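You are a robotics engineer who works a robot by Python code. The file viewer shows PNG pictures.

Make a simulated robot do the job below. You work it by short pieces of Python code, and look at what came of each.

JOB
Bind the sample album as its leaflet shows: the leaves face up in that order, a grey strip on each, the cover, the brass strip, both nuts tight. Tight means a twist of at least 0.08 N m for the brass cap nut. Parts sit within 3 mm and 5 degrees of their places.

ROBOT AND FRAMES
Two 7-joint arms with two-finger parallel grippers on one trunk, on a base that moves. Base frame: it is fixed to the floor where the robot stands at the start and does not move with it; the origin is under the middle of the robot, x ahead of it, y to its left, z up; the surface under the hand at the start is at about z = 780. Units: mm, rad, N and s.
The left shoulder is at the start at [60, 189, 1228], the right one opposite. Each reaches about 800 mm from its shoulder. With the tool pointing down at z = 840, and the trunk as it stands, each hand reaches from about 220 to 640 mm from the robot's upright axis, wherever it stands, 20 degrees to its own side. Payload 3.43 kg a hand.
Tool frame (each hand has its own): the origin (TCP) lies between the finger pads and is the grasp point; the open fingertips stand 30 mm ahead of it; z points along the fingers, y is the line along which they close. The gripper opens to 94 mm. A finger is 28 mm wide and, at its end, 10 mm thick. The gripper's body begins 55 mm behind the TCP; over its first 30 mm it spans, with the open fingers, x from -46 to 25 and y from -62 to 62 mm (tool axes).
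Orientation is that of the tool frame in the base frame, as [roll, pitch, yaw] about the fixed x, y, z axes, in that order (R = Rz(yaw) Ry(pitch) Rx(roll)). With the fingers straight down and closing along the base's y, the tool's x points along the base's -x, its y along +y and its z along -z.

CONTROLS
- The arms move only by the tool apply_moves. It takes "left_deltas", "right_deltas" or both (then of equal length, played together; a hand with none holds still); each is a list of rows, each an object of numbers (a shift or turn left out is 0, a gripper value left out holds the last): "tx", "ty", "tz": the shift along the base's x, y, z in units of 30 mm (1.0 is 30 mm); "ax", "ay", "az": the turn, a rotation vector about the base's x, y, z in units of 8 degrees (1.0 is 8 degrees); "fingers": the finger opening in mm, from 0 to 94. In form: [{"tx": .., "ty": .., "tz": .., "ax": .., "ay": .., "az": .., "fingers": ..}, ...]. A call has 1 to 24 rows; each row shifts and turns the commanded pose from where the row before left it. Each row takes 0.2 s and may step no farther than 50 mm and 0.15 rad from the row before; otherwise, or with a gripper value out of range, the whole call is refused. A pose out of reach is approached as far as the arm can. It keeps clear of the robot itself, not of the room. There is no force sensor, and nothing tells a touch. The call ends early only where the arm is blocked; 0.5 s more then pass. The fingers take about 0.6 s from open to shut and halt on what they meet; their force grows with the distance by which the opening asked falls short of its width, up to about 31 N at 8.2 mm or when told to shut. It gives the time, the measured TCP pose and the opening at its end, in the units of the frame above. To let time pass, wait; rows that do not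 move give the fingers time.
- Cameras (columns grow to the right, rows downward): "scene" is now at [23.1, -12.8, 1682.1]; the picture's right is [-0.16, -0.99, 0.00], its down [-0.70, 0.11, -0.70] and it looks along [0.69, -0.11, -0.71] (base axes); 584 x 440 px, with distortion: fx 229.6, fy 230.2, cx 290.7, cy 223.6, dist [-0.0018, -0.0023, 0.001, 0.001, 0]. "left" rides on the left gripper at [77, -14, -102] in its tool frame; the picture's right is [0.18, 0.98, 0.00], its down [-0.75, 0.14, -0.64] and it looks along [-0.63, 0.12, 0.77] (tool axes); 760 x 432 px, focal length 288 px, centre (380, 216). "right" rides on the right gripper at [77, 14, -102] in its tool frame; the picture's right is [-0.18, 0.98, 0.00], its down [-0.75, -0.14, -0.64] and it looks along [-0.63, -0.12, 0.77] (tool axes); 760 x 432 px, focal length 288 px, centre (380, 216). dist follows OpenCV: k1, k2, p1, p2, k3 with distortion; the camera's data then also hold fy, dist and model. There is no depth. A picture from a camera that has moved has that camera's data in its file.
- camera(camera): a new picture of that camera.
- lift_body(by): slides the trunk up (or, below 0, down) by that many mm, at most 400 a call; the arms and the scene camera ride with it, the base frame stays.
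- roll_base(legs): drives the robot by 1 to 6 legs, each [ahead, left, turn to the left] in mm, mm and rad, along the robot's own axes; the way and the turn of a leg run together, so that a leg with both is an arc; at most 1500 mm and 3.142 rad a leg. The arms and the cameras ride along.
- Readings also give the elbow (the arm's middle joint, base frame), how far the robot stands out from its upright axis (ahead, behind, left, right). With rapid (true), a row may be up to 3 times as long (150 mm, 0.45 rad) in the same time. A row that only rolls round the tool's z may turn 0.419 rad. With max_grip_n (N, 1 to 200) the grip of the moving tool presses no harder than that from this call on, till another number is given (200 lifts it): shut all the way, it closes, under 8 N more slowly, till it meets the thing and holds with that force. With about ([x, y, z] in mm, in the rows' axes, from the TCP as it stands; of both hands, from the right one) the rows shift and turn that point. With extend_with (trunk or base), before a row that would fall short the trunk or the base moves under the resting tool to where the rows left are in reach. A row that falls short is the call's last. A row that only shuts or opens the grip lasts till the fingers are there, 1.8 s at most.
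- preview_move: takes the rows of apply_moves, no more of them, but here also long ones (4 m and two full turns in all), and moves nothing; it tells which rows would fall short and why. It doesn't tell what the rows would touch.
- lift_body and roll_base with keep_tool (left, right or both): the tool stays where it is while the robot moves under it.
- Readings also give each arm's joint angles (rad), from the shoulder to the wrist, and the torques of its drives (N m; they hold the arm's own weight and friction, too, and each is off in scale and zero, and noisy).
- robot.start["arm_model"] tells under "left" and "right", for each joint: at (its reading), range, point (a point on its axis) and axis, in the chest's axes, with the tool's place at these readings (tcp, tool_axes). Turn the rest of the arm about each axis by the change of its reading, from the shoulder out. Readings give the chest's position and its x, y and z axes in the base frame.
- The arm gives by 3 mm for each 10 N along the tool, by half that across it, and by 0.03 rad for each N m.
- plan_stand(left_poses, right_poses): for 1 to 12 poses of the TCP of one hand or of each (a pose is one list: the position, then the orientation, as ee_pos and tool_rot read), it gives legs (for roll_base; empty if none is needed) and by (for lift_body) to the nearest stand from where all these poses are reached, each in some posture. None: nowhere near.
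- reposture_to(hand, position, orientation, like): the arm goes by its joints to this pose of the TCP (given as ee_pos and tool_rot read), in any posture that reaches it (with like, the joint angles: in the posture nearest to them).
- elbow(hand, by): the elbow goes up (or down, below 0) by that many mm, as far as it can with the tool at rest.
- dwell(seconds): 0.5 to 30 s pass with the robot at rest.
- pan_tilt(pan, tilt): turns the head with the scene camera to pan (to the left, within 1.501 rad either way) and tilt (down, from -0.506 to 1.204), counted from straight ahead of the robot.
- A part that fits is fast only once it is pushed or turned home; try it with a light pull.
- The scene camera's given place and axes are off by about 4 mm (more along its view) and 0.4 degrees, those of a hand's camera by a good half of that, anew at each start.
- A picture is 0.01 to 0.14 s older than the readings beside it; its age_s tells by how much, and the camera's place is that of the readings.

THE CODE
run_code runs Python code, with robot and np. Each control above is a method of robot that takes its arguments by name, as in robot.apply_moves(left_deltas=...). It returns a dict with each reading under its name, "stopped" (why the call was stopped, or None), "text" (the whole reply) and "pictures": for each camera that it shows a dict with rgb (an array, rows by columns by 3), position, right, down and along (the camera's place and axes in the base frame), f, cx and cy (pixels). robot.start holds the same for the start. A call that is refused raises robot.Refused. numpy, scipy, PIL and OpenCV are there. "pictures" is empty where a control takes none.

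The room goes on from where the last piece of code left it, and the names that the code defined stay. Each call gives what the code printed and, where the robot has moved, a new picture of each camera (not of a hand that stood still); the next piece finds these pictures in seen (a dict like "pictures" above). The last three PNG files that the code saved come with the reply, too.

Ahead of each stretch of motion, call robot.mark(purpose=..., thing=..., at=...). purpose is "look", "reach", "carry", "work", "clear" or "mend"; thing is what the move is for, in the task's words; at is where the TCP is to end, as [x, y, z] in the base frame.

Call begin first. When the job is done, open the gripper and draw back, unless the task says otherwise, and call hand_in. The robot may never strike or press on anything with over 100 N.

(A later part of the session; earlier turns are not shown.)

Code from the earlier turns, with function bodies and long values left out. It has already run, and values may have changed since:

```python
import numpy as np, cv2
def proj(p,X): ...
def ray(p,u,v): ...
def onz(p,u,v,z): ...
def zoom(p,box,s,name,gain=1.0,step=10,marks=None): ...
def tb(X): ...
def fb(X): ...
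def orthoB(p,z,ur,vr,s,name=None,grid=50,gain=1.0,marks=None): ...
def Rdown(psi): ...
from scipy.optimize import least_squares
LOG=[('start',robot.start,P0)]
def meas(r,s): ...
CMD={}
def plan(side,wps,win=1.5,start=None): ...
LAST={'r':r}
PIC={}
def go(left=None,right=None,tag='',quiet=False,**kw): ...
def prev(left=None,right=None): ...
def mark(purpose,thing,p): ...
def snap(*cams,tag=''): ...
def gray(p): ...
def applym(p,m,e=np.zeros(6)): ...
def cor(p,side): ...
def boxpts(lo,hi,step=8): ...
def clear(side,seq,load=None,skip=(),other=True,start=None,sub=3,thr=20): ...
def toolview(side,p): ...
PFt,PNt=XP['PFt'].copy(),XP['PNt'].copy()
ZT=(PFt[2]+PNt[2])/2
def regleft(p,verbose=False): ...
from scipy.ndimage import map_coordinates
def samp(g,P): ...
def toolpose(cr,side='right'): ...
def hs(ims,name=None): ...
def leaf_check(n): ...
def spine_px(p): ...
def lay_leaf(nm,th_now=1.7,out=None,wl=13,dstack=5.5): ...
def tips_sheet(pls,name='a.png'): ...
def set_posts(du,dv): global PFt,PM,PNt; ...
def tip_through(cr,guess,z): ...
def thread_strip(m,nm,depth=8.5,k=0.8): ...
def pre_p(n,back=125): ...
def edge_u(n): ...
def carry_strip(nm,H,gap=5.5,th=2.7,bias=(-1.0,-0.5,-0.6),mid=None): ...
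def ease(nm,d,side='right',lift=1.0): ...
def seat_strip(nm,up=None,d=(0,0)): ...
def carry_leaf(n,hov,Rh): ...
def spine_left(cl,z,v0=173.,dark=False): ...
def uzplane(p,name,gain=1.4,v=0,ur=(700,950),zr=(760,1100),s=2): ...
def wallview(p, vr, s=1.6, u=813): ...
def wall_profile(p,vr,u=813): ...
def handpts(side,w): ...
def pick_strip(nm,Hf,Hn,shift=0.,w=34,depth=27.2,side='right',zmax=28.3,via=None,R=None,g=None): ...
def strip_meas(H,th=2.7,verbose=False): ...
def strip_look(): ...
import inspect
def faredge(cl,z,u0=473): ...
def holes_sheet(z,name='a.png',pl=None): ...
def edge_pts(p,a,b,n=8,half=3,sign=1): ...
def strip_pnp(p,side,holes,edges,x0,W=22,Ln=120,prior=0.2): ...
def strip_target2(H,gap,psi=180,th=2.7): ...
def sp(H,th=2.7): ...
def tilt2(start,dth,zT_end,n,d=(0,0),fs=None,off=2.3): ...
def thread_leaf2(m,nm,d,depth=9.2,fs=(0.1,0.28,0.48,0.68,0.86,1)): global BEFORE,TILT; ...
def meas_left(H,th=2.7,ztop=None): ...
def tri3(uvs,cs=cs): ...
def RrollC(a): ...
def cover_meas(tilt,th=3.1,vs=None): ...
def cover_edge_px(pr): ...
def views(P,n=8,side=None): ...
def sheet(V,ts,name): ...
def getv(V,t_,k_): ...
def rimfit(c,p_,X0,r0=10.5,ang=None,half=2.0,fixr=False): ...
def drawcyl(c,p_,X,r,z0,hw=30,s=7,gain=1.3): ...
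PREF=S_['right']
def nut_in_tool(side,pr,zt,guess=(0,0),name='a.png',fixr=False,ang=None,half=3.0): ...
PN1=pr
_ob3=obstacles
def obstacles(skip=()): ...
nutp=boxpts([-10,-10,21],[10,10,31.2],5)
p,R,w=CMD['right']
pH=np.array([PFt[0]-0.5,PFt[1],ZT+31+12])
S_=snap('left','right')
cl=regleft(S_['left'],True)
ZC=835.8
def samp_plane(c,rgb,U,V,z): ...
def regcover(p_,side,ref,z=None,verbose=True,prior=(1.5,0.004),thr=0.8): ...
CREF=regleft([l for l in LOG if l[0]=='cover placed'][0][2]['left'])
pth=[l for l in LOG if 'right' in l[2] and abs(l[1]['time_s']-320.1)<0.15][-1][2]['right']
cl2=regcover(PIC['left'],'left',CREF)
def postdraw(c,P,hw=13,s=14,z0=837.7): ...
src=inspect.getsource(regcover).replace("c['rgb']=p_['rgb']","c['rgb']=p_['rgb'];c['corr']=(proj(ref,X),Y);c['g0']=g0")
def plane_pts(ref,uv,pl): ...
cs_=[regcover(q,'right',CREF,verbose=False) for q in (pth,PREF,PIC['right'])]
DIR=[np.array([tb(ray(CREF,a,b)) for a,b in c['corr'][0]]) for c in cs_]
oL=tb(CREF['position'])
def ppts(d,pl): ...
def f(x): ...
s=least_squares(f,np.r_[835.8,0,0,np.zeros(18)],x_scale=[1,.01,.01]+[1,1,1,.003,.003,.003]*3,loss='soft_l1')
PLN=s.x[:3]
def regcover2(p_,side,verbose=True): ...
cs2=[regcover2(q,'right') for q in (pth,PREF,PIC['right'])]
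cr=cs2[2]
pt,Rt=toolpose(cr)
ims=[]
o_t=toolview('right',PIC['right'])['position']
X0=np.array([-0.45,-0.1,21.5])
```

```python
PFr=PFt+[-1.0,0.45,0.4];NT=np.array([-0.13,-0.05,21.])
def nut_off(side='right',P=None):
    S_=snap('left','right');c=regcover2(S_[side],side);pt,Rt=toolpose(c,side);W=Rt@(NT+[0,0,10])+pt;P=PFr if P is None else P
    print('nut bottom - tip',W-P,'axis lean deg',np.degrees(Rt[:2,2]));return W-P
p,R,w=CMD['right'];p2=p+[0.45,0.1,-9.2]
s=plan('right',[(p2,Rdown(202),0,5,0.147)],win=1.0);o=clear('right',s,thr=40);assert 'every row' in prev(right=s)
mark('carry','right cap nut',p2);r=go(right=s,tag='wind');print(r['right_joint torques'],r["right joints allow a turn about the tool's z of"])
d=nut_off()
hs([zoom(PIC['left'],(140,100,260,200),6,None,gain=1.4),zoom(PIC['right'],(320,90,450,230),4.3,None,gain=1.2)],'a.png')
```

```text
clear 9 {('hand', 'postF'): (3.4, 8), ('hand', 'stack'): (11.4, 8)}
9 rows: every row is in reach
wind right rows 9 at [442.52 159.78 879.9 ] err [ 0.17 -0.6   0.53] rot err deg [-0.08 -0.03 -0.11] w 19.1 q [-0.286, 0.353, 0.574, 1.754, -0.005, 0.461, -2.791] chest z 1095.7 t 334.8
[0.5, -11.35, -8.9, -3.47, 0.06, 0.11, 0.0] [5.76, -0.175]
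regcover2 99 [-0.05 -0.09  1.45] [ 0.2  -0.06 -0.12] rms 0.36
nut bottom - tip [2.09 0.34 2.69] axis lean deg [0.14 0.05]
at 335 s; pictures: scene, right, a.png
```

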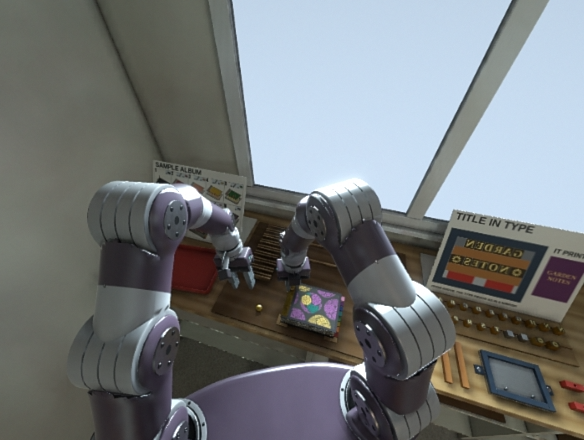

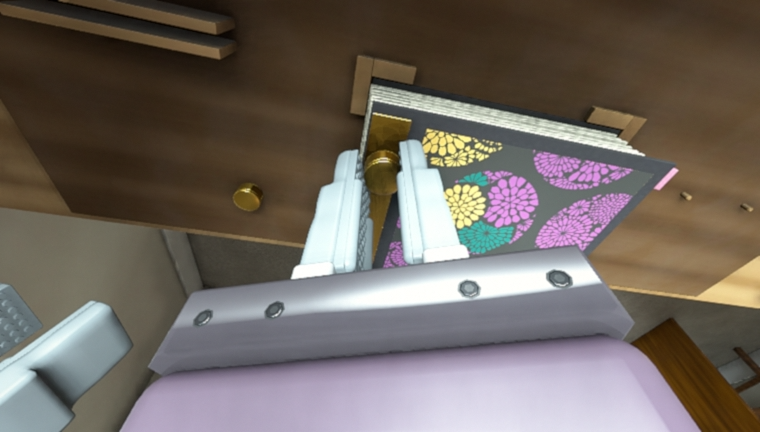

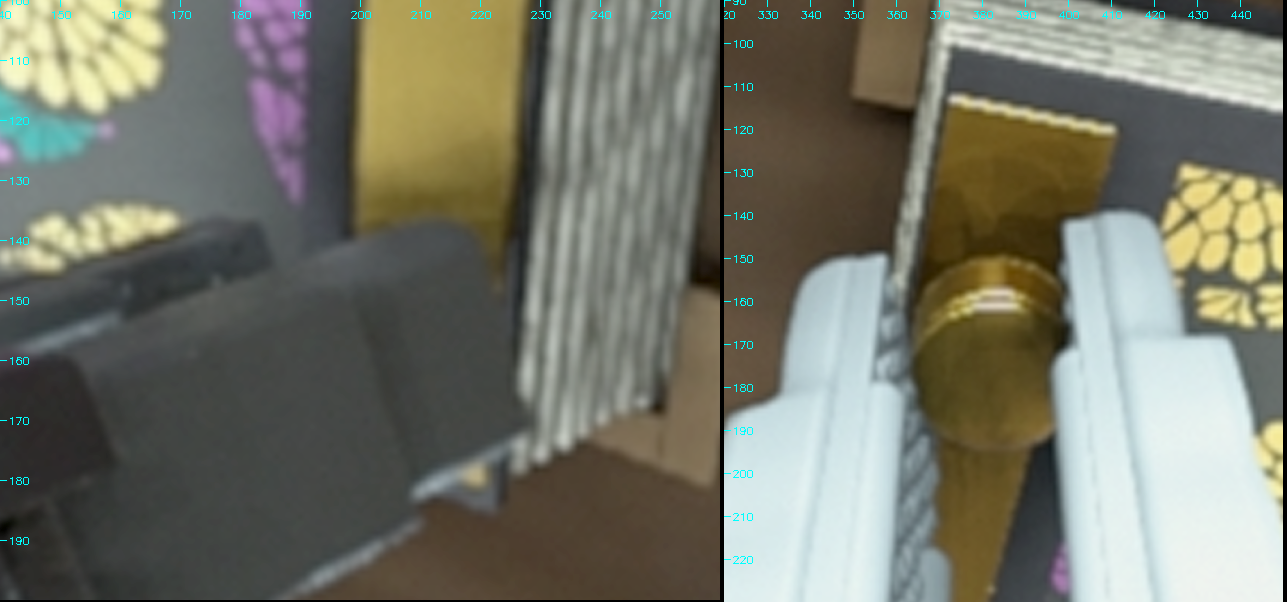

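```python
c_now=regcover2(PIC['right'],'right')
for c,a,b in ((cs2[1],(344,112.3),(378,101.5)),(cs2[2],(335.5,134),(358,108)),(c_now,(372.5,112.5),(411,120))):
    g=gray(c);pts=[]
    a=np.array(a,float);b=np.array(b,float);d=(b-a)/np.linalg.norm(b-a);n=np.array([-d[1],d[0]]);s_=np.arange(-3,3.01,0.1)
    for t in np.linspace(0.15,0.85,6):
        q=a+(b-a)*t;pr_=np.mean([samp(g,q+d*k+np.outer(s_,n)) for k in (-1,0,1)],0);w=np.clip(pr_-0.5*(pr_.max()+np.median(pr_)),0,None);pts.append(tb(onz(c,*(q+n*(w*s_).sum()/w.sum()),838.6)))
    print(np.mean(pts,0),tb(onz(c,*a,838.6)),tb(onz(c,*b,838.6)),toolpose(c)[0])
for k in ('right',):
    print([ (np.round(toolpose(cor(l[2][k],k))[0]-meas(l[1],k)[0],1)) for l in LOG[-14:] if k in l[2]])
```

```text
regcover2 99 [-0.05 -0.09  1.45] [ 0.2  -0.06 -0.12] rms 0.36
[466.97 160.75 838.6 ] [467.17 170.69 838.6 ] [466.8  150.99 838.6 ] [442.61 155.98 896.8 ]
[466.96 160.7  838.6 ] [467.01 170.61 838.6 ] [466.78 151.24 838.6 ] [440.93 160.63 889.24]
[467.22 161.33 838.6 ] [467.43 171.08 838.6 ] [467.39 151.47 838.6 ] [443.56 161.04 879.65]
[array([ 0.8, -0.2, -2.3]), array([-0.9,  0.2, -1.7]), array([ 1.2,  0.5, -1.1]), array([ 0. , -1. , -2.3]), array([-1.6,  0.3, -2. ]), array([-1.4, -1. , -2.7]), array([-1.3, -0.6, -0.8]), array([-0.2, -0.4, -1.6]), array([-0.4, -0.6, -1.7]), array([ 0.3,  0.2, -0.5]), array([-0.2,  1.7, -1.3]), array([ 0.2, -0.2, -2.6]), array([-1.3, -0.1, -1.8]), array([ 1.1,  0.9, -1.7])]
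at 335 s; pictures: none, as the robot has not moved
```

```python
PFr=PFt+[-0.7,0.8,0.4]
p,R,w=CMD['right'];p2=p+[-1.1,0.1,-1.4];mark('carry','right cap nut',p2)
r=go(right=plan('right',[(p2,R,w,1.5)],win=1.0));print(r['right_joint torques']);d=nut_off()
```

```text
right rows 3 at [442.05 160.54 878.6 ] err [0.8  0.07 0.63] rot err deg [-0.11  0.02 -0.22] w 19.1 q [-0.288, 0.353, 0.576, 1.756, -0.003, 0.457, -2.787] chest z 1095.7 t 335.5
[0.02, -11.32, -8.85, -3.28, 0.0, 0.0, 0.03]
regcover2 99 [0.86 0.11 1.63] [ 0.11 -0.   -0.13] rms 0.36
nut bottom - tip [1.19 0.03 2.27] axis lean deg [0.06 0.08]
at 336 s; pictures: scene
```

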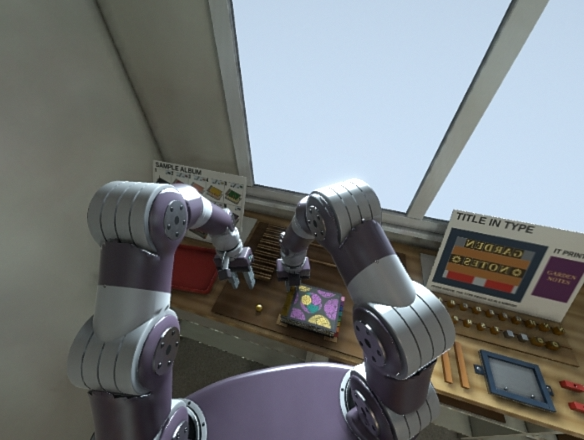

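```python
r0=LAST['r'];p,R,w=CMD['right'];p2=p+[-0.75,0,-5.3];mark('work','right cap nut (set on the far post)',p2)
r=go(right=[(p+[-0.5,0,-0.6],R,w),(p+[-0.75,0,-1.8],R,w),(p+[-0.75,0,-3.5],R,w),(p2,R,w)],tag='set on');print(np.array(r['right_joint torques'])-r0['right_joint torques']);d=nut_off()
```

```text
set on right rows 4 at [440.17 160.76 875.1 ] err [-0.33  0.28  2.43] rot err deg [-0.11  0.02 -0.22] w 19.1 q [-0.29, 0.356, 0.583, 1.756, -0.005, 0.447, -2.784] chest z 1095.7 t 336.5
[-0.45  1.22  0.89  0.06  0.12 -0.1   0.03]
regcover2 94 [ 0.86 -1.77  2.22] [ 0.14 -0.01 -0.15] rms 0.36
nut bottom - tip [ 0.33 -0.62 -1.69] axis lean deg [ 0.11 -0.02]
at 337 s; pictures: scene, right
```

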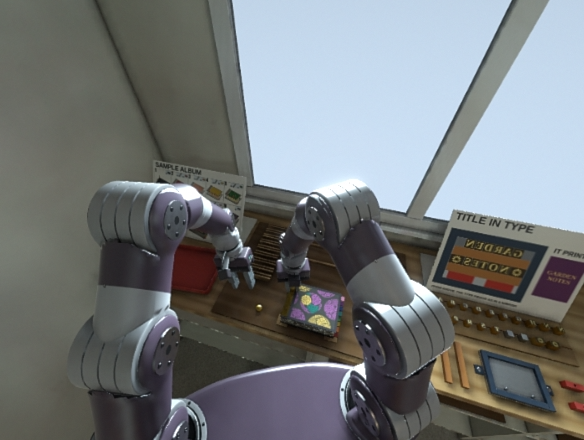

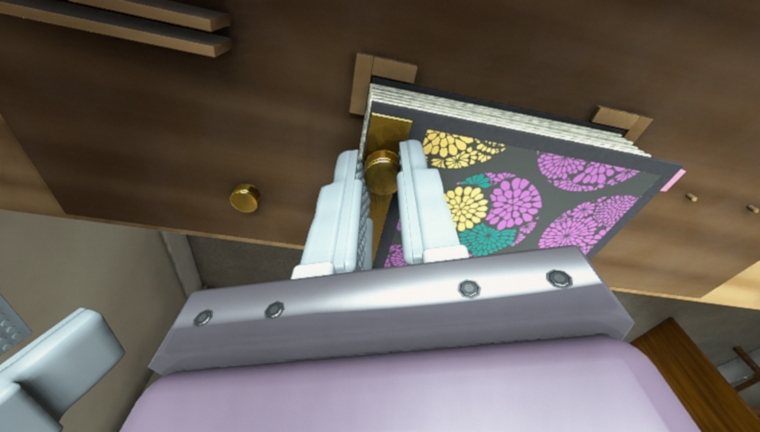

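```python
p,R,w=CMD['right'];p2=p+[-0.1,0.2,-2.6];mark('work','right cap nut (set on the far post)',p2)
r=go(right=plan('right',[(p2,R,w,1.5)],win=1.0),tag='set on');print(np.array(r['right_joint torques'])-r0['right_joint torques']);d=nut_off()
hs([zoom(PIC['left'],(140,100,260,200),6,None,gain=1.4),zoom(PIC['right'],(320,90,450,230),4.3,None,gain=1.2)],'a.png')
```

```text
set on right rows 3 at [440.39 160.31 874.4 ] err [-0.01 -0.37  4.33] rot err deg [-0.08 -0.03 -0.22] w 19.2 q [-0.288, 0.361, 0.583, 1.752, -0.007, 0.443, -2.786] chest z 1095.0 t 337.4
[-0.24  3.3   2.82  0.71  0.15 -0.22 -0.02]
regcover2 94 [ 1.93 -0.06  2.55] [ 0.14 -0.02 -0.14] rms 0.36
nut bottom - tip [ 0.43 -0.58 -1.94] axis lean deg [0.23 0.07]
at 337 s; pictures: scene, a.png
```

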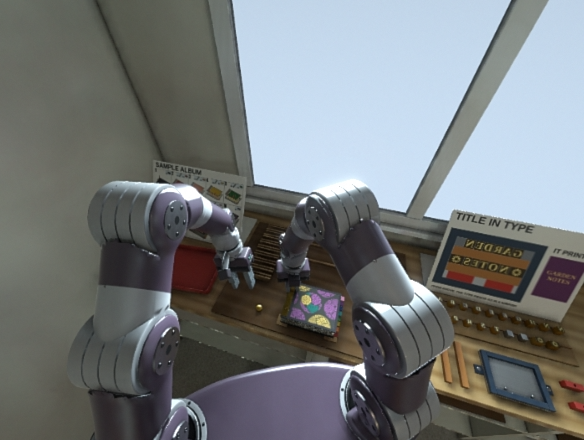

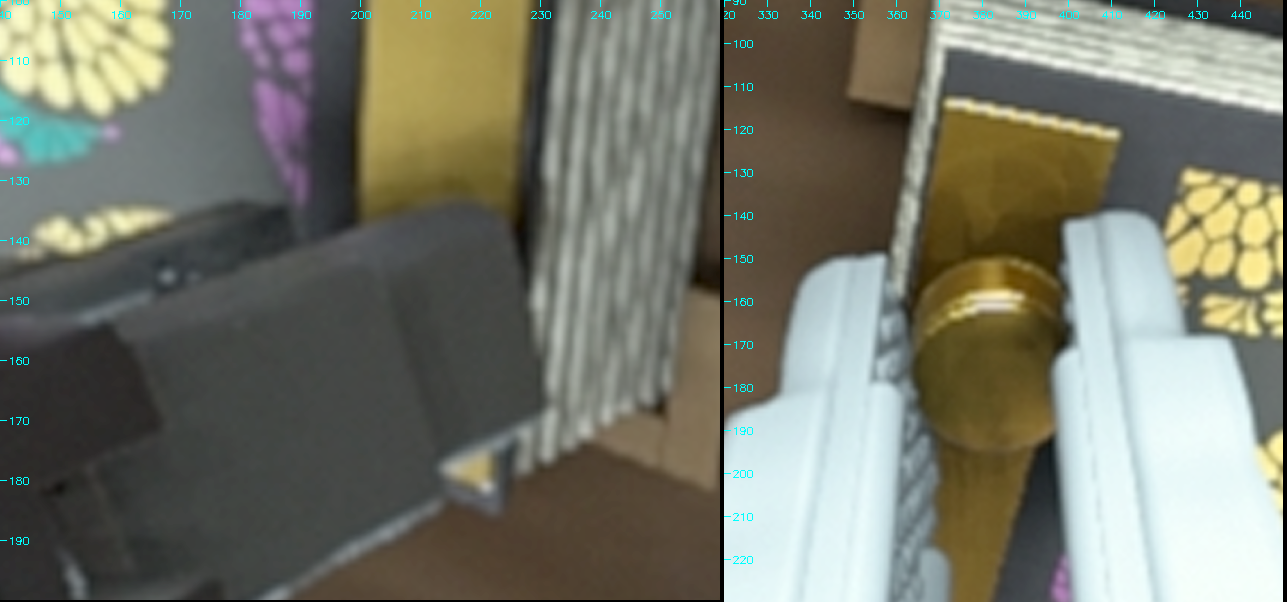

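```python
def turn(side,psi0,psi1,dz=0.,step=0.3,w=0,tag='turn',**kw):
    p,R,_=CMD[side];n=int(np.ceil(abs(np.radians(psi1-psi0))/(step if dz==0 else 0.147)))
    s=[(p+[0,0,dz*k/n],Rdown(psi0+(psi1-psi0)*k/n),w) for k in range(1,n+1)];return s
s=turn('right',202,-37,step=0.27);o=clear('right',turn('right',202,-122,step=0.27),thr=40);assert 'every row' in prev(right=s)
mark('work','right cap nut (screw down)',CMD['right'][0]);r=go(right=s,tag='turn');print(np.array(r['right_joint torques'])-r0['right_joint torques'])
S_=snap('left','right');cl=regleft(S_['left']);pt,Rt=meas(r,'right')
hs([zoom(PIC['left'],(160,110,250,190),8,None,gain=1.4),zoom(PIC['right'],(320,90,450,230),4.55,None,gain=1.2)],'a.png')
d=nut_off()
```

```text
clear 21 {('hand', 'postF'): (0.0, 0), ('hand', 'stack'): (2.1, 20), ('hand', 'other'): (10.4, 16)}
16 rows: every row is in reach
turn right rows 16 at [441.66 161.36 873.3 ] err [1.26 0.68 3.23] rot err deg [-0.26 -0.09  0.07] w 18.7 q [-0.291, 0.361, 0.588, 1.745, -0.012, 0.447, 1.393] chest z 1095.0 t 341.0
[-1.11  2.18  2.16  1.17  0.58  0.24 -0.01]
regcover2 101 [ 0.06 -0.42  0.86] [0.04 0.01 0.55] rms 0.17
nut bottom - tip [ 0.86 -0.62 -3.9 ] axis lean deg [-0.02 -0.12]
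at 341 s; pictures: scene, right, a.png
```

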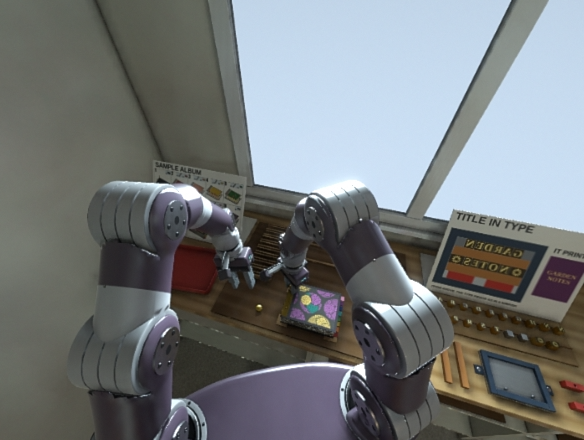

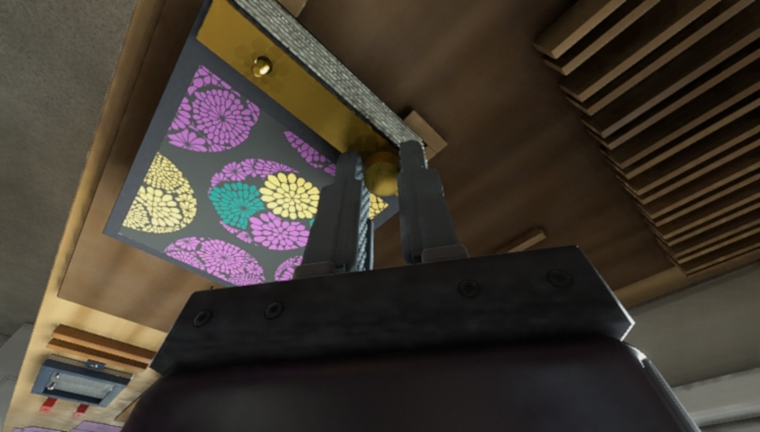

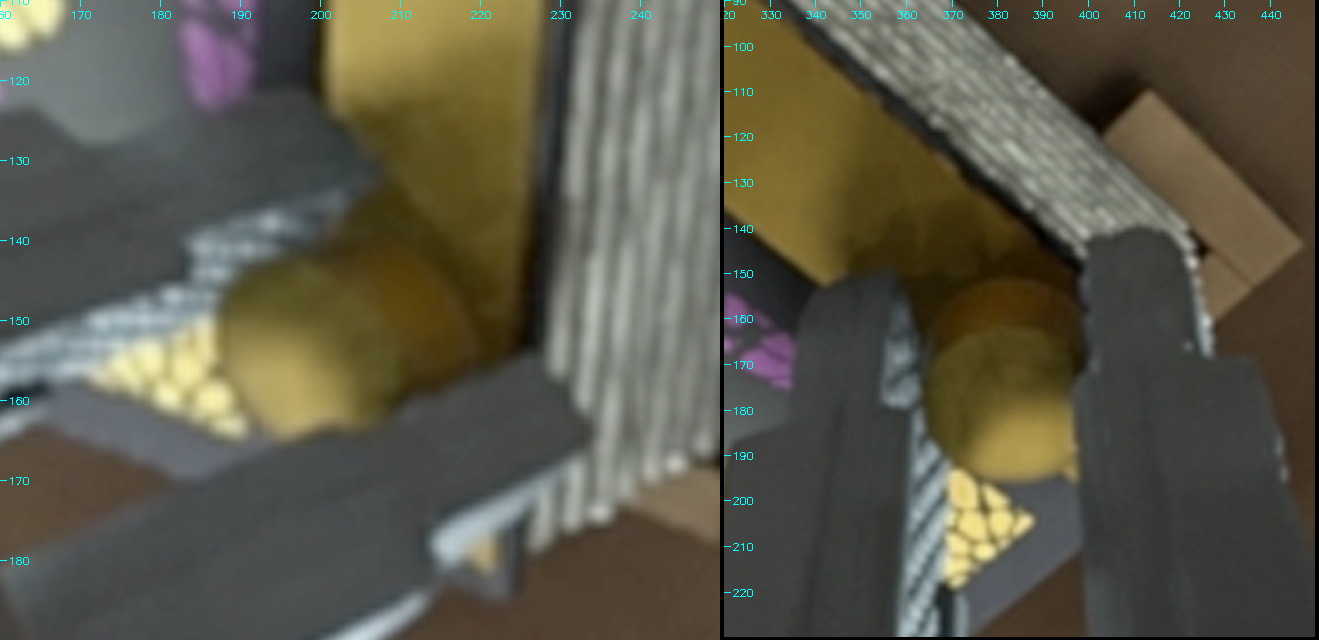

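```python
def nut_left(P,zs,pl=None,name='c.png'):
    pl=pl or PIC['left'];cl=regleft(pl);ims=[]
    for zt in zs:
        W=np.array([P[0],P[1],zt]);ims.append(drawcyl(cl,pl,W,10,zt-10,hw=24,s=9,gain=1.6))
    hs(ims,name)
nut_left(PFt+[0.15,0,0],(849,850,851,852))
hs([zoom(q,(355,135,410,205),10,None,gain=1.5) for q in (PN1,[l for l in LOG if 'right' in l[2] and abs(l[1]['time_s']-337.4)<0.15][-1][2]['right'],PIC['right'])],'b.png')
```

```text
at 341 s; pictures: c.png, b.png
```

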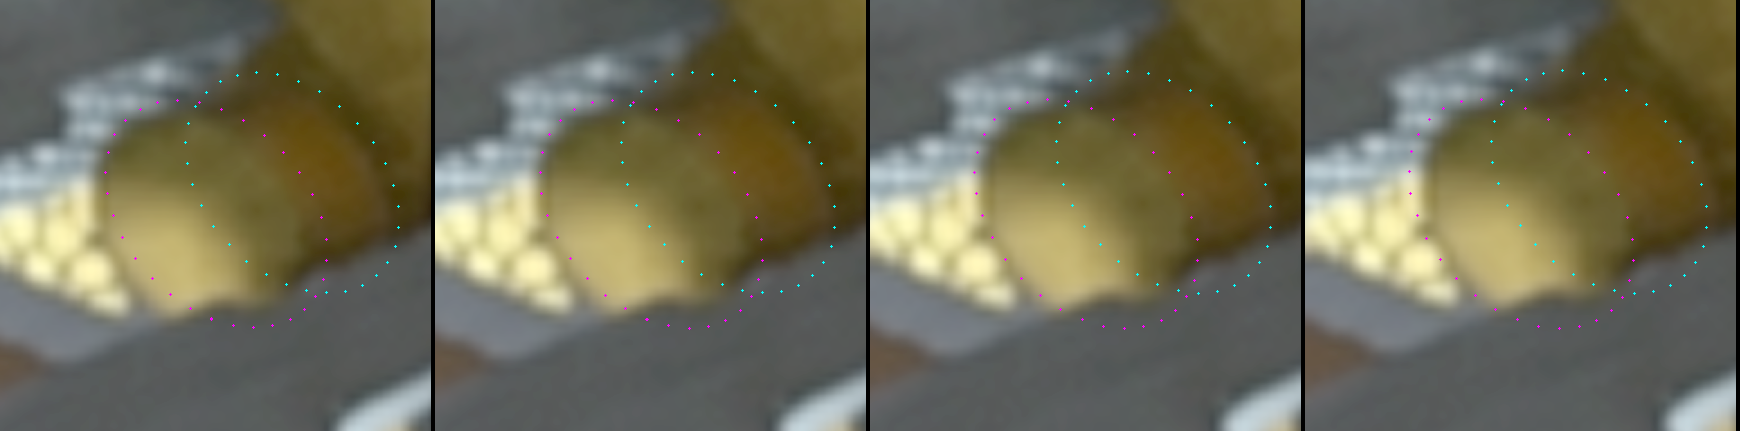

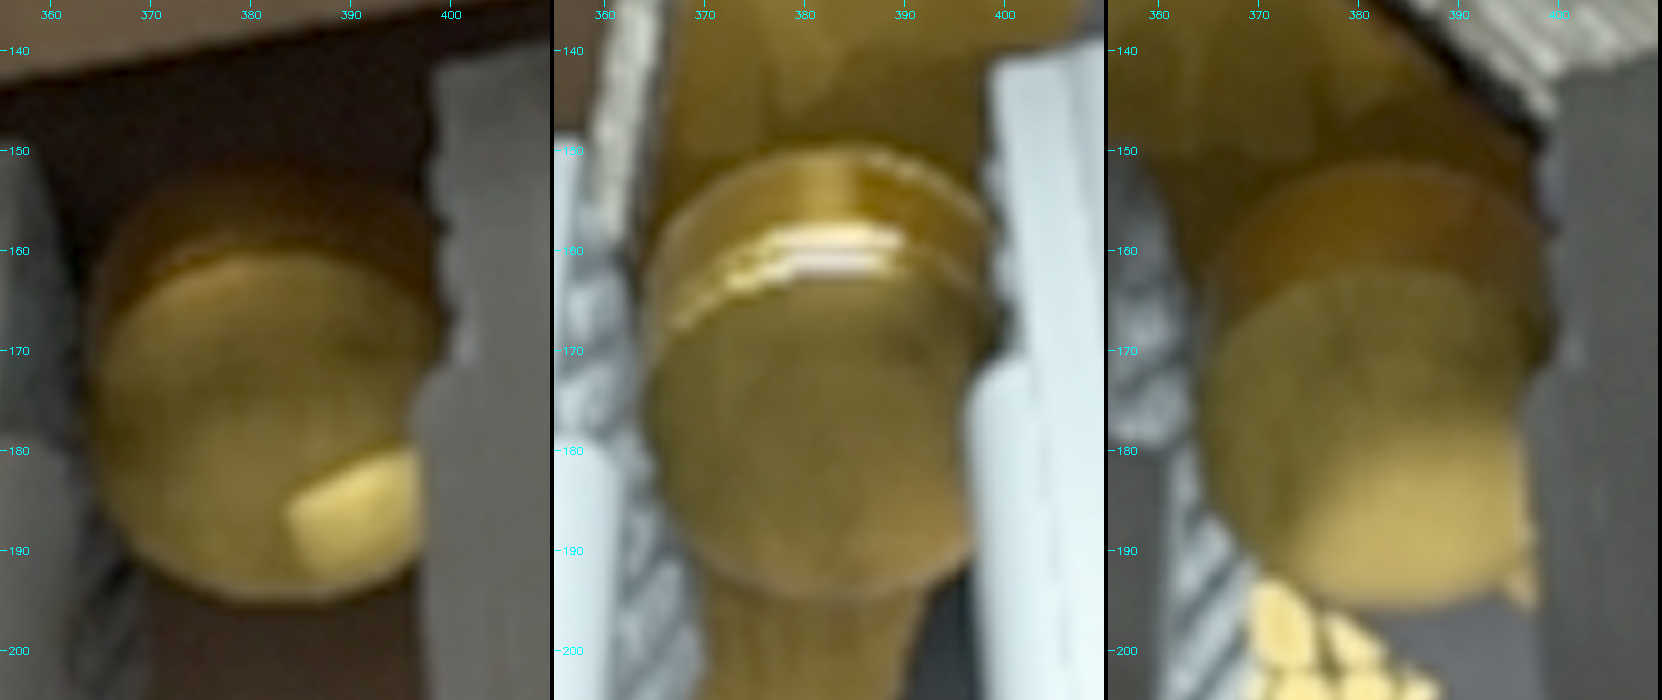

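```python
s=turn('right',-37,-121,step=0.25);assert 'every row' in prev(right=s)
r=go(right=s,tag='turn');print(np.array(r['right_joint torques'])-r0['right_joint torques'],r['right_joint torques'])
S_=snap('left','right')
hs([zoom(PIC['left'],(160,110,250,190),8,None,gain=1.4),zoom(PIC['right'],(320,90,450,230),4.55,None,gain=1.2)],'a.png')
try: d=nut_off()
except Exception as e: print(e)
```

```text
6 rows: every row is in reach
turn right rows 6 at [441.79 161.09 872.5 ] err [1.39 0.41 2.43] rot err deg [-0.18 -0.2  -0.1 ] w 18.7 q [-0.29, 0.358, 0.593, 1.745, -0.01, 0.443, 2.857] chest z 1095.1 t 342.6
[-0.66  1.75  1.43  0.5   0.17  0.04 -0.02] [-0.64, -9.57, -7.42, -2.78, 0.17, 0.04, 0.01]
regcover2 23 [ 1.69 -1.5   1.35] [0.04 0.06 0.21] rms 0.66
nut bottom - tip [ 1.54 -0.1  -3.14] axis lean deg [0.23 0.02]
at 343 s; pictures: scene, right, a.png
```

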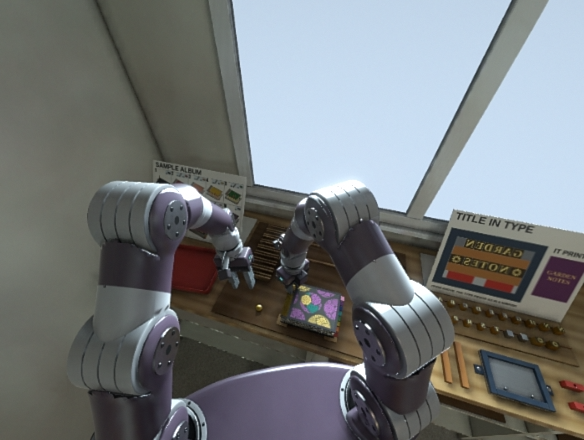

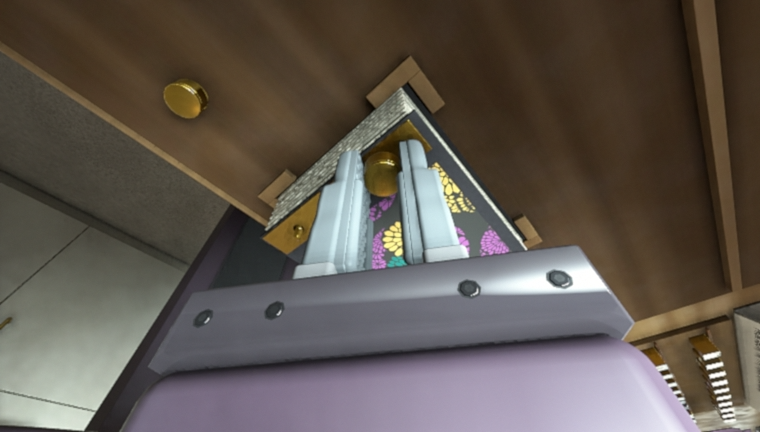

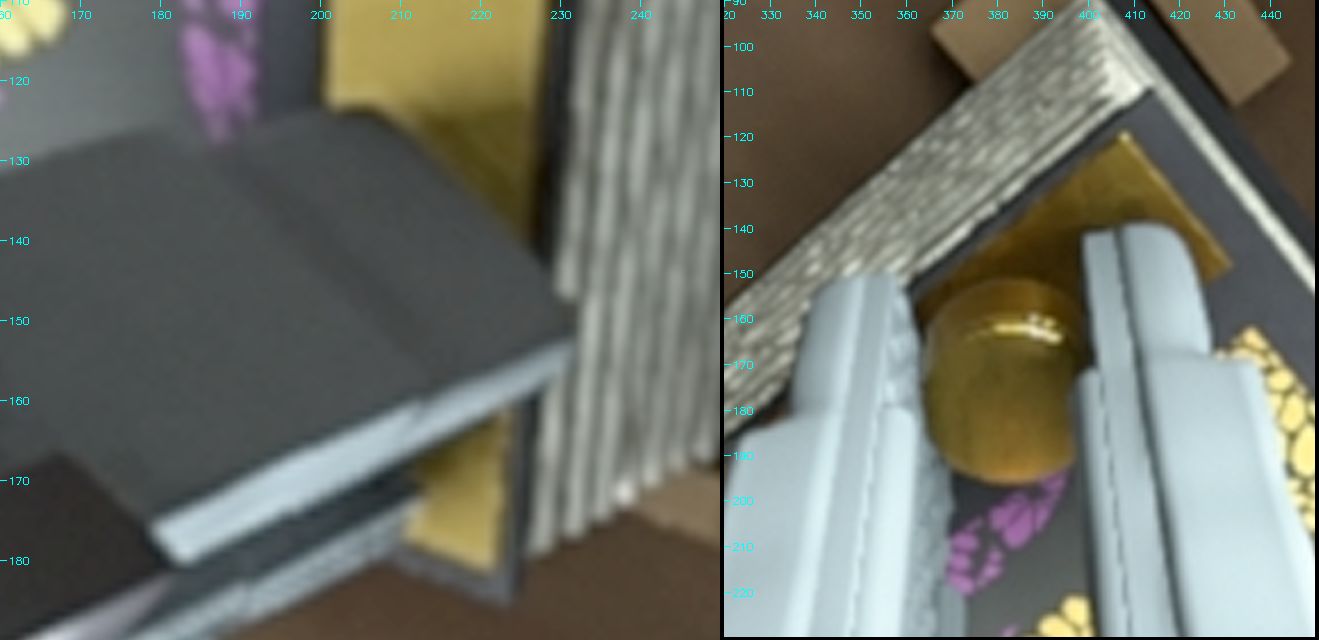

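```python
p,R,w=CMD['right'];p2=p+[0.6,0.3,3.0]
mark('work','right cap nut (screw down)',p2)
CMD_sv=CMD['right'];CMD['right']=[p2,R,28];s2=turn('right',-121,202,step=0.41,w=28);CMD['right']=CMD_sv
s=[(p2,R,0),(p2,R,28)]+s2;assert 'every row' in prev(right=s)
r=go(right=s,tag='wind back');print(r['right_joint torques'])
S_=snap('left','right');X,r_=nut_in_tool('right',S_['right'],21.5,name='b.png',ang=np.arange(100,261,5.),fixr=True);d=nut_off()
hs([zoom(PIC['left'],(160,110,250,190),8,None,gain=1.4),zoom(PIC['right'],(320,90,450,230),4.55,None,gain=1.2)],'a.png')
```

```text
16 rows: every row is in reach
wind back right rows 16 at [441.83 161.   873.3 ] err [0.83 0.02 0.23] rot err deg [-0.05  0.23 -0.11] w 27.7 q [-0.286, 0.353, 0.599, 1.74, 0.002, 0.452, -2.793] chest z 1094.7 t 346.5
[0.11, -10.91, -9.05, -3.13, 0.01, 0.08, -0.05]
nut in tool [-1.58 -0.86 21.5 ] r 9.95 0.07 33
regcover2 92 [ 1.   -1.06  0.65] [ 0.19 -0.04 -0.25] rms 0.4
nut bottom - tip [ 1.06 -1.07 -3.27] axis lean deg [-0.09 -0.04]
at 346 s; pictures: scene, right, b.png, a.png
```

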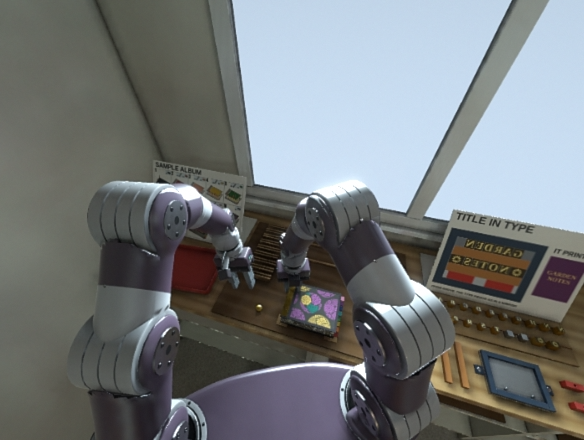

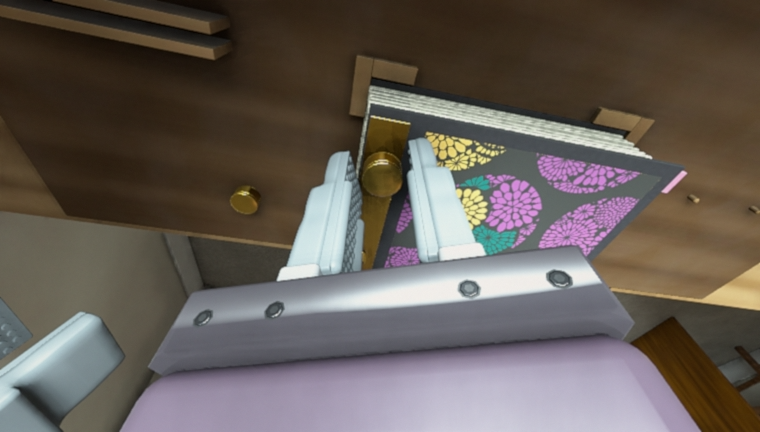

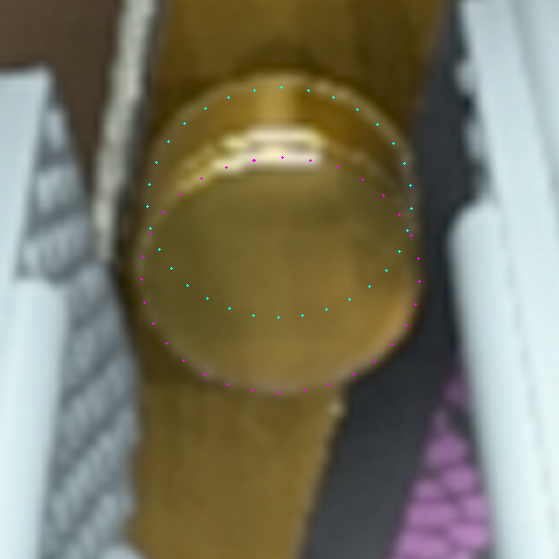

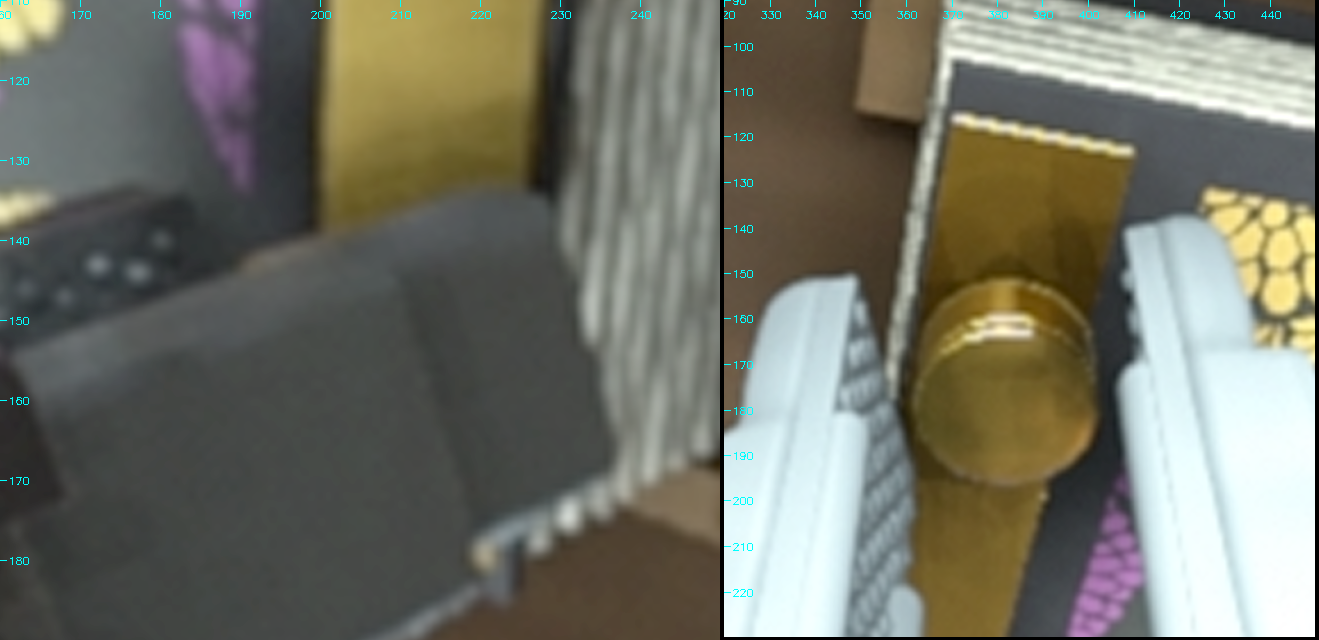

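```python
p,R,w=CMD['right'];p2=p+[-0.7,0.4,0]
r=go(right=[(p2,R,24),(p2,R,0)],tag='close',max_grip_n=16);r1=r
def screw(side,psi0,psi1,dzs,step=0.27):
    """pure roll rows, with short rows in between that follow the nut down"""
    p,R,w=CMD[side];out=[];psi=psi0;n=len(dzs);seg=(psi1-psi0)/n
    for dz in dzs:
        p=p+[0,0,dz];end=psi+seg;psi-=8.2;out.append((p,Rdown(psi),0));k=int(np.ceil(abs(np.radians(end-psi))/step))
        out+=[(p,Rdown(psi+(end-psi)*i/k),0) for i in range(1,k+1)];psi=end
    return out
s=screw('right',202,-37,[-1.2,-1.0]);assert 'every row' in prev(right=s)
r=go(right=s,tag='turn');print(np.array(r['right_joint torques'])-r0['right_joint torques'],r['right_joint torques'])
S_=snap('left','right');nut_left(PFt+[0.5,0,0],(847,848,849,850))
hs([zoom(PIC['left'],(160,110,250,190),8,None,gain=1.4),zoom(PIC['right'],(320,90,450,230),4.55,None,gain=1.2)],'a.png');d=nut_off()
```

```text
close right rows 2 at [441.07 160.74 873.5 ] err [ 0.77 -0.63  0.43] rot err deg [-0.03 -0.01  0.18] w 18.6 q [-0.291, 0.349, 0.6, 1.744, -0.007, 0.445, -2.784] chest z 1094.7 t 347.4
18 rows: every row is in reach
turn right rows 18 at [443.15 162.18 872.2 ] err [2.85 0.8  1.33] rot err deg [ 0.07 -0.06 -0.16] w 18.6 q [-0.288, 0.351, 0.606, 1.738, -0.005, 0.443, 1.388] chest z 1094.6 t 351.5
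[-0.72  1.88  2.31  2.05  0.45  0.89  0.03] [-0.7, -9.44, -6.54, -1.23, 0.45, 0.89, 0.06]
regcover2 96 [-0.27 -0.56  1.02] [ 0.08 -0.15 -0.02] rms 0.17
nut bottom - tip [ 1.24 -0.76 -4.6 ] axis lean deg [0.05 0.23]
at 351 s; pictures: scene, right, c.png, a.png
```

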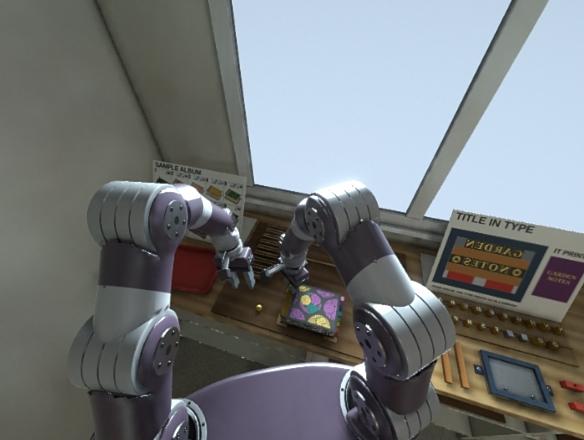

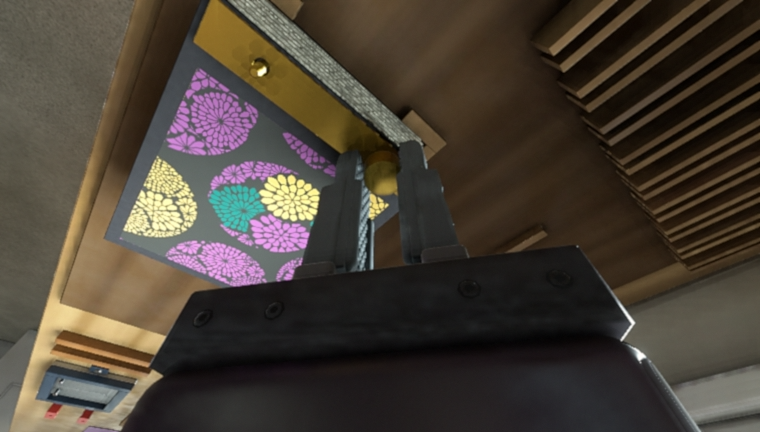

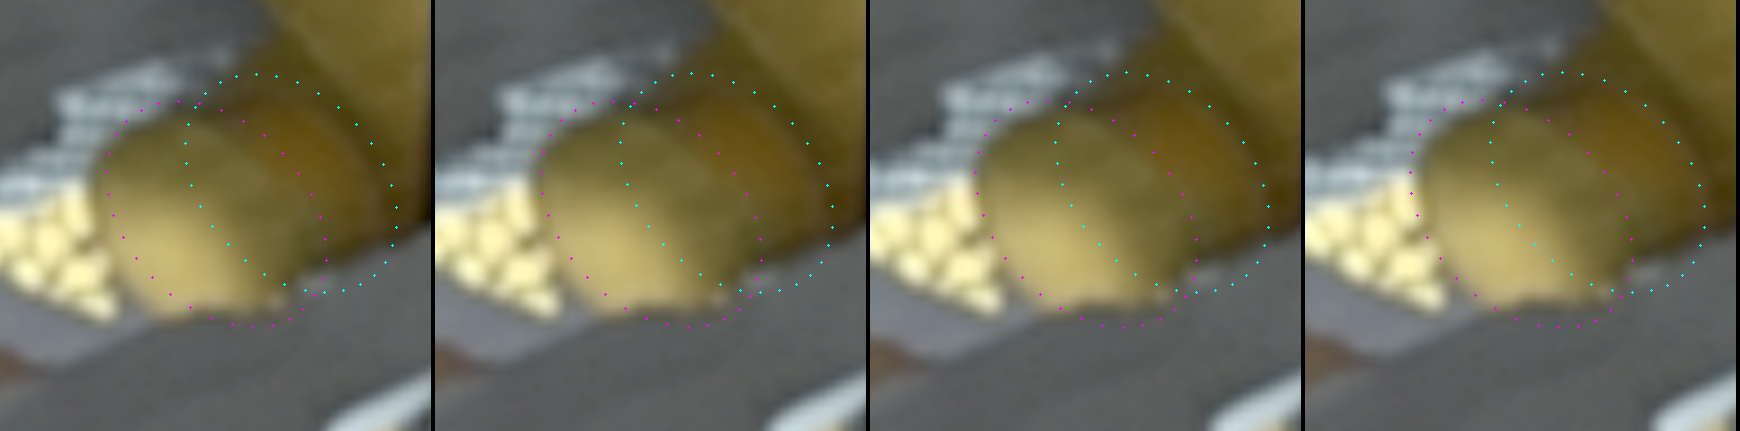

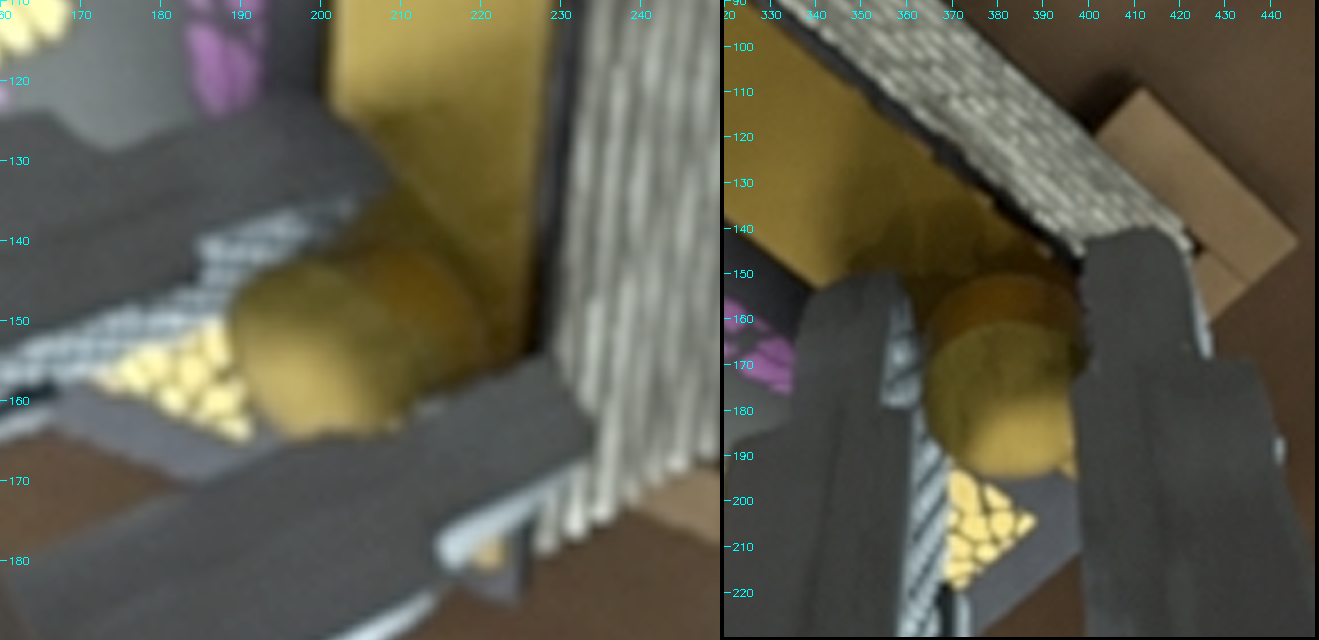

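```python
p,R,w=CMD['right'];p2=p+[1.0,0.3,-0.2]
s=[(p2,Rdown(-45),0)]+[(p2,Rdown(a),0) for a in np.linspace(-45,-121,7)[1:]];assert 'every row' in prev(right=s)
r=go(right=s,tag='turn');print(np.array(r['right_joint torques'])-r0['right_joint torques'],r['right_joint torques'])
S_=snap('left','right')
hs([zoom(PIC['left'],(160,0,300,190),3.37,None,gain=1.4),zoom(PIC['right'],(320,90,450,230),4.55,None,gain=1.2)],'a.png')
```

```text
7 rows: every row is in reach
turn right rows 7 at [439.51 161.22 872.  ] err [-1.79 -0.46  1.33] rot err deg [-0.36 -0.16 -0.38] w 18.6 q [-0.293, 0.356, 0.606, 1.731, -0.012, 0.452, 2.868] chest z 1094.9 t 353.2
[ 0.02  0.62 -0.26 -0.63  0.22 -0.41 -0.01] [0.04, -10.7, -9.11, -3.91, 0.22, -0.41, 0.02]
at 353 s; pictures: scene, right, a.png
```

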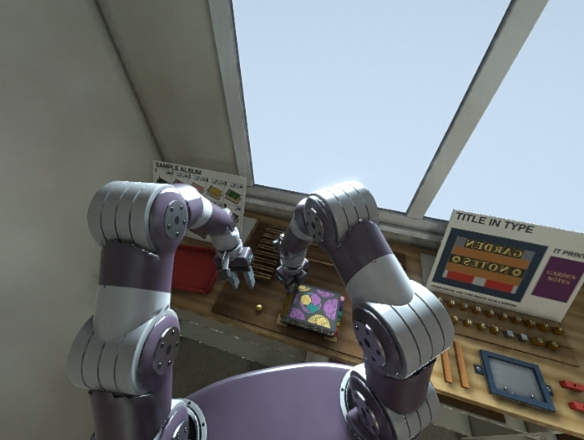

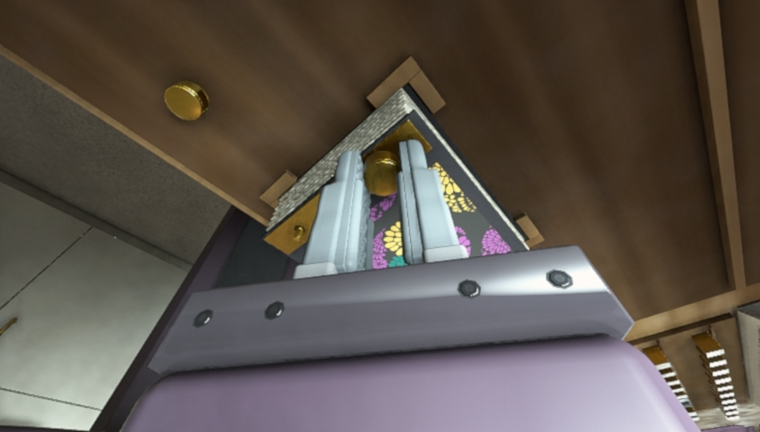

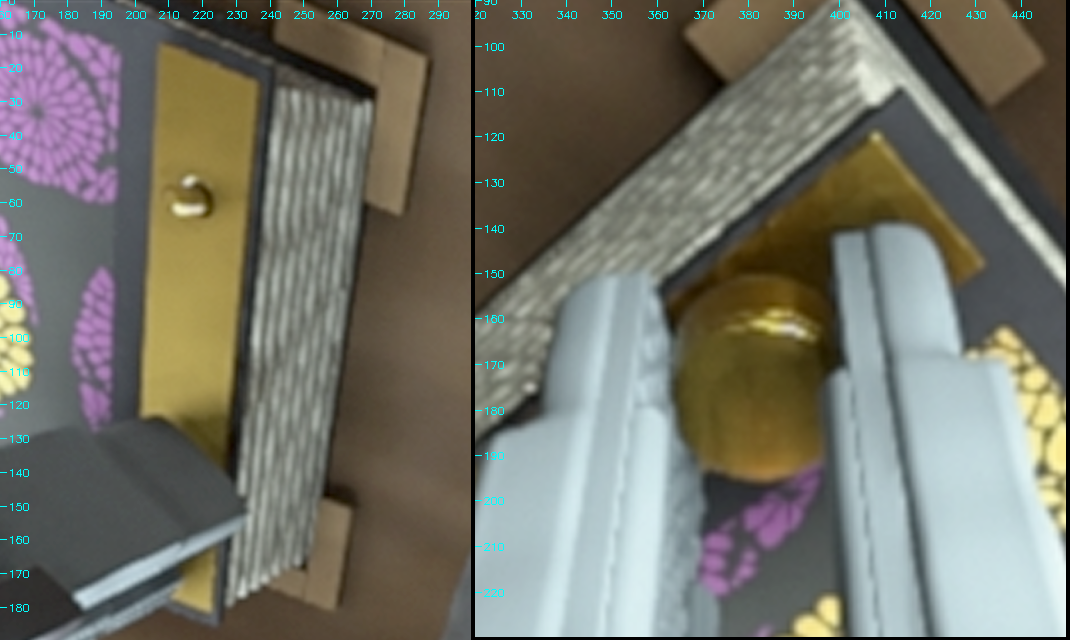

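```python
def getp(t_,k): return [l for l in LOG if k in l[2] and abs(l[1]['time_s']-t_)<0.16][-1][2][k]
TS=[337.4,346.5,341.0,351.5,342.6,353.2]
def arc_px(p_,side,X0,zt,ang):
    """pixels of the cap's top rim, found near a guess given in the tool frame"""
    tc=toolview(side,p_);img=p_['rgb'].astype(float);th=np.radians(ang);D=np.c_[np.cos(th),np.sin(th),0*th];rs=10+np.arange(-1.8,1.81,0.04);X=np.array([X0[0],X0[1],zt])
    uv=proj(tc,X+D[:,None,:]*rs[None,:,None]);I=np.stack([map_coordinates(img[...,k],[uv[...,1],uv[...,0]],order=3,mode='nearest') for k in range(3)],-1)
    dd=np.linalg.norm(np.gradient(I,axis=1),axis=2);w=np.clip(dd-0.7*dd.max(1,keepdims=True),0,None);rr=(w*rs).sum(1)/w.sum(1);return proj(tc,X+D*rr[:,None])
ims=[]
for t_ in TS:
    p_=getp(t_,'right');c=regcover2(p_,'right',verbose=False);E=arc_px(p_,'right',(-0.9,-0.3),21,np.arange(150,211,5.))
    W=np.array([tb(onz(c,x,y,850.)) for x,y in E]);s=least_squares(lambda x:np.linalg.norm(W[:,:2]-x,axis=1)-10,PFr[:2],loss='cauchy',f_scale=0.1)
    o=tb(c['position']);ex=(PFr-o)[:2]/np.linalg.norm((PFr-o)[:2]);along=(s.x-PFr[:2])@ex;print(t_,'offset away from camera at z=850',round(along,2),'-> top z',round(850+along*(o[2]-850)/(np.linalg.norm((PFr-o)[:2])+10),2),'tcp',toolpose(c)[0])
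    pt=toolpose(c)[0];ims.append(orthoB(c,838.6,(PFr[0]-32,PFr[0]+32),(PFr[1]-32,PFr[1]+32),7,None,grid=10,gain=1.5,marks=[PFr]))
hs([np.vstack(ims[i:i+2]) for i in (0,2,4)],'a.png')
```

```text
337.4 offset away from camera at z=850 2.71 -> top z 853.88 tcp [442.15 160.45 875.02]
346.5 offset away from camera at z=850 2.29 -> top z 853.18 tcp [442.94 160.03 873.68]
341.0 offset away from camera at z=850 4.57 -> top z 856.47 tcp [442.49 160.63 873.06]
351.5 offset away from camera at z=850 2.25 -> top z 853.21 tcp [442.84 160.31 872.36]
342.6 offset away from camera at z=850 2.02 -> top z 852.83 tcp [443.22 161.04 873.82]
353.2 offset away from camera at z=850 1.41 -> top z 851.96 tcp [443.07 161.22 873.36]
at 353 s; pictures: a.png
```

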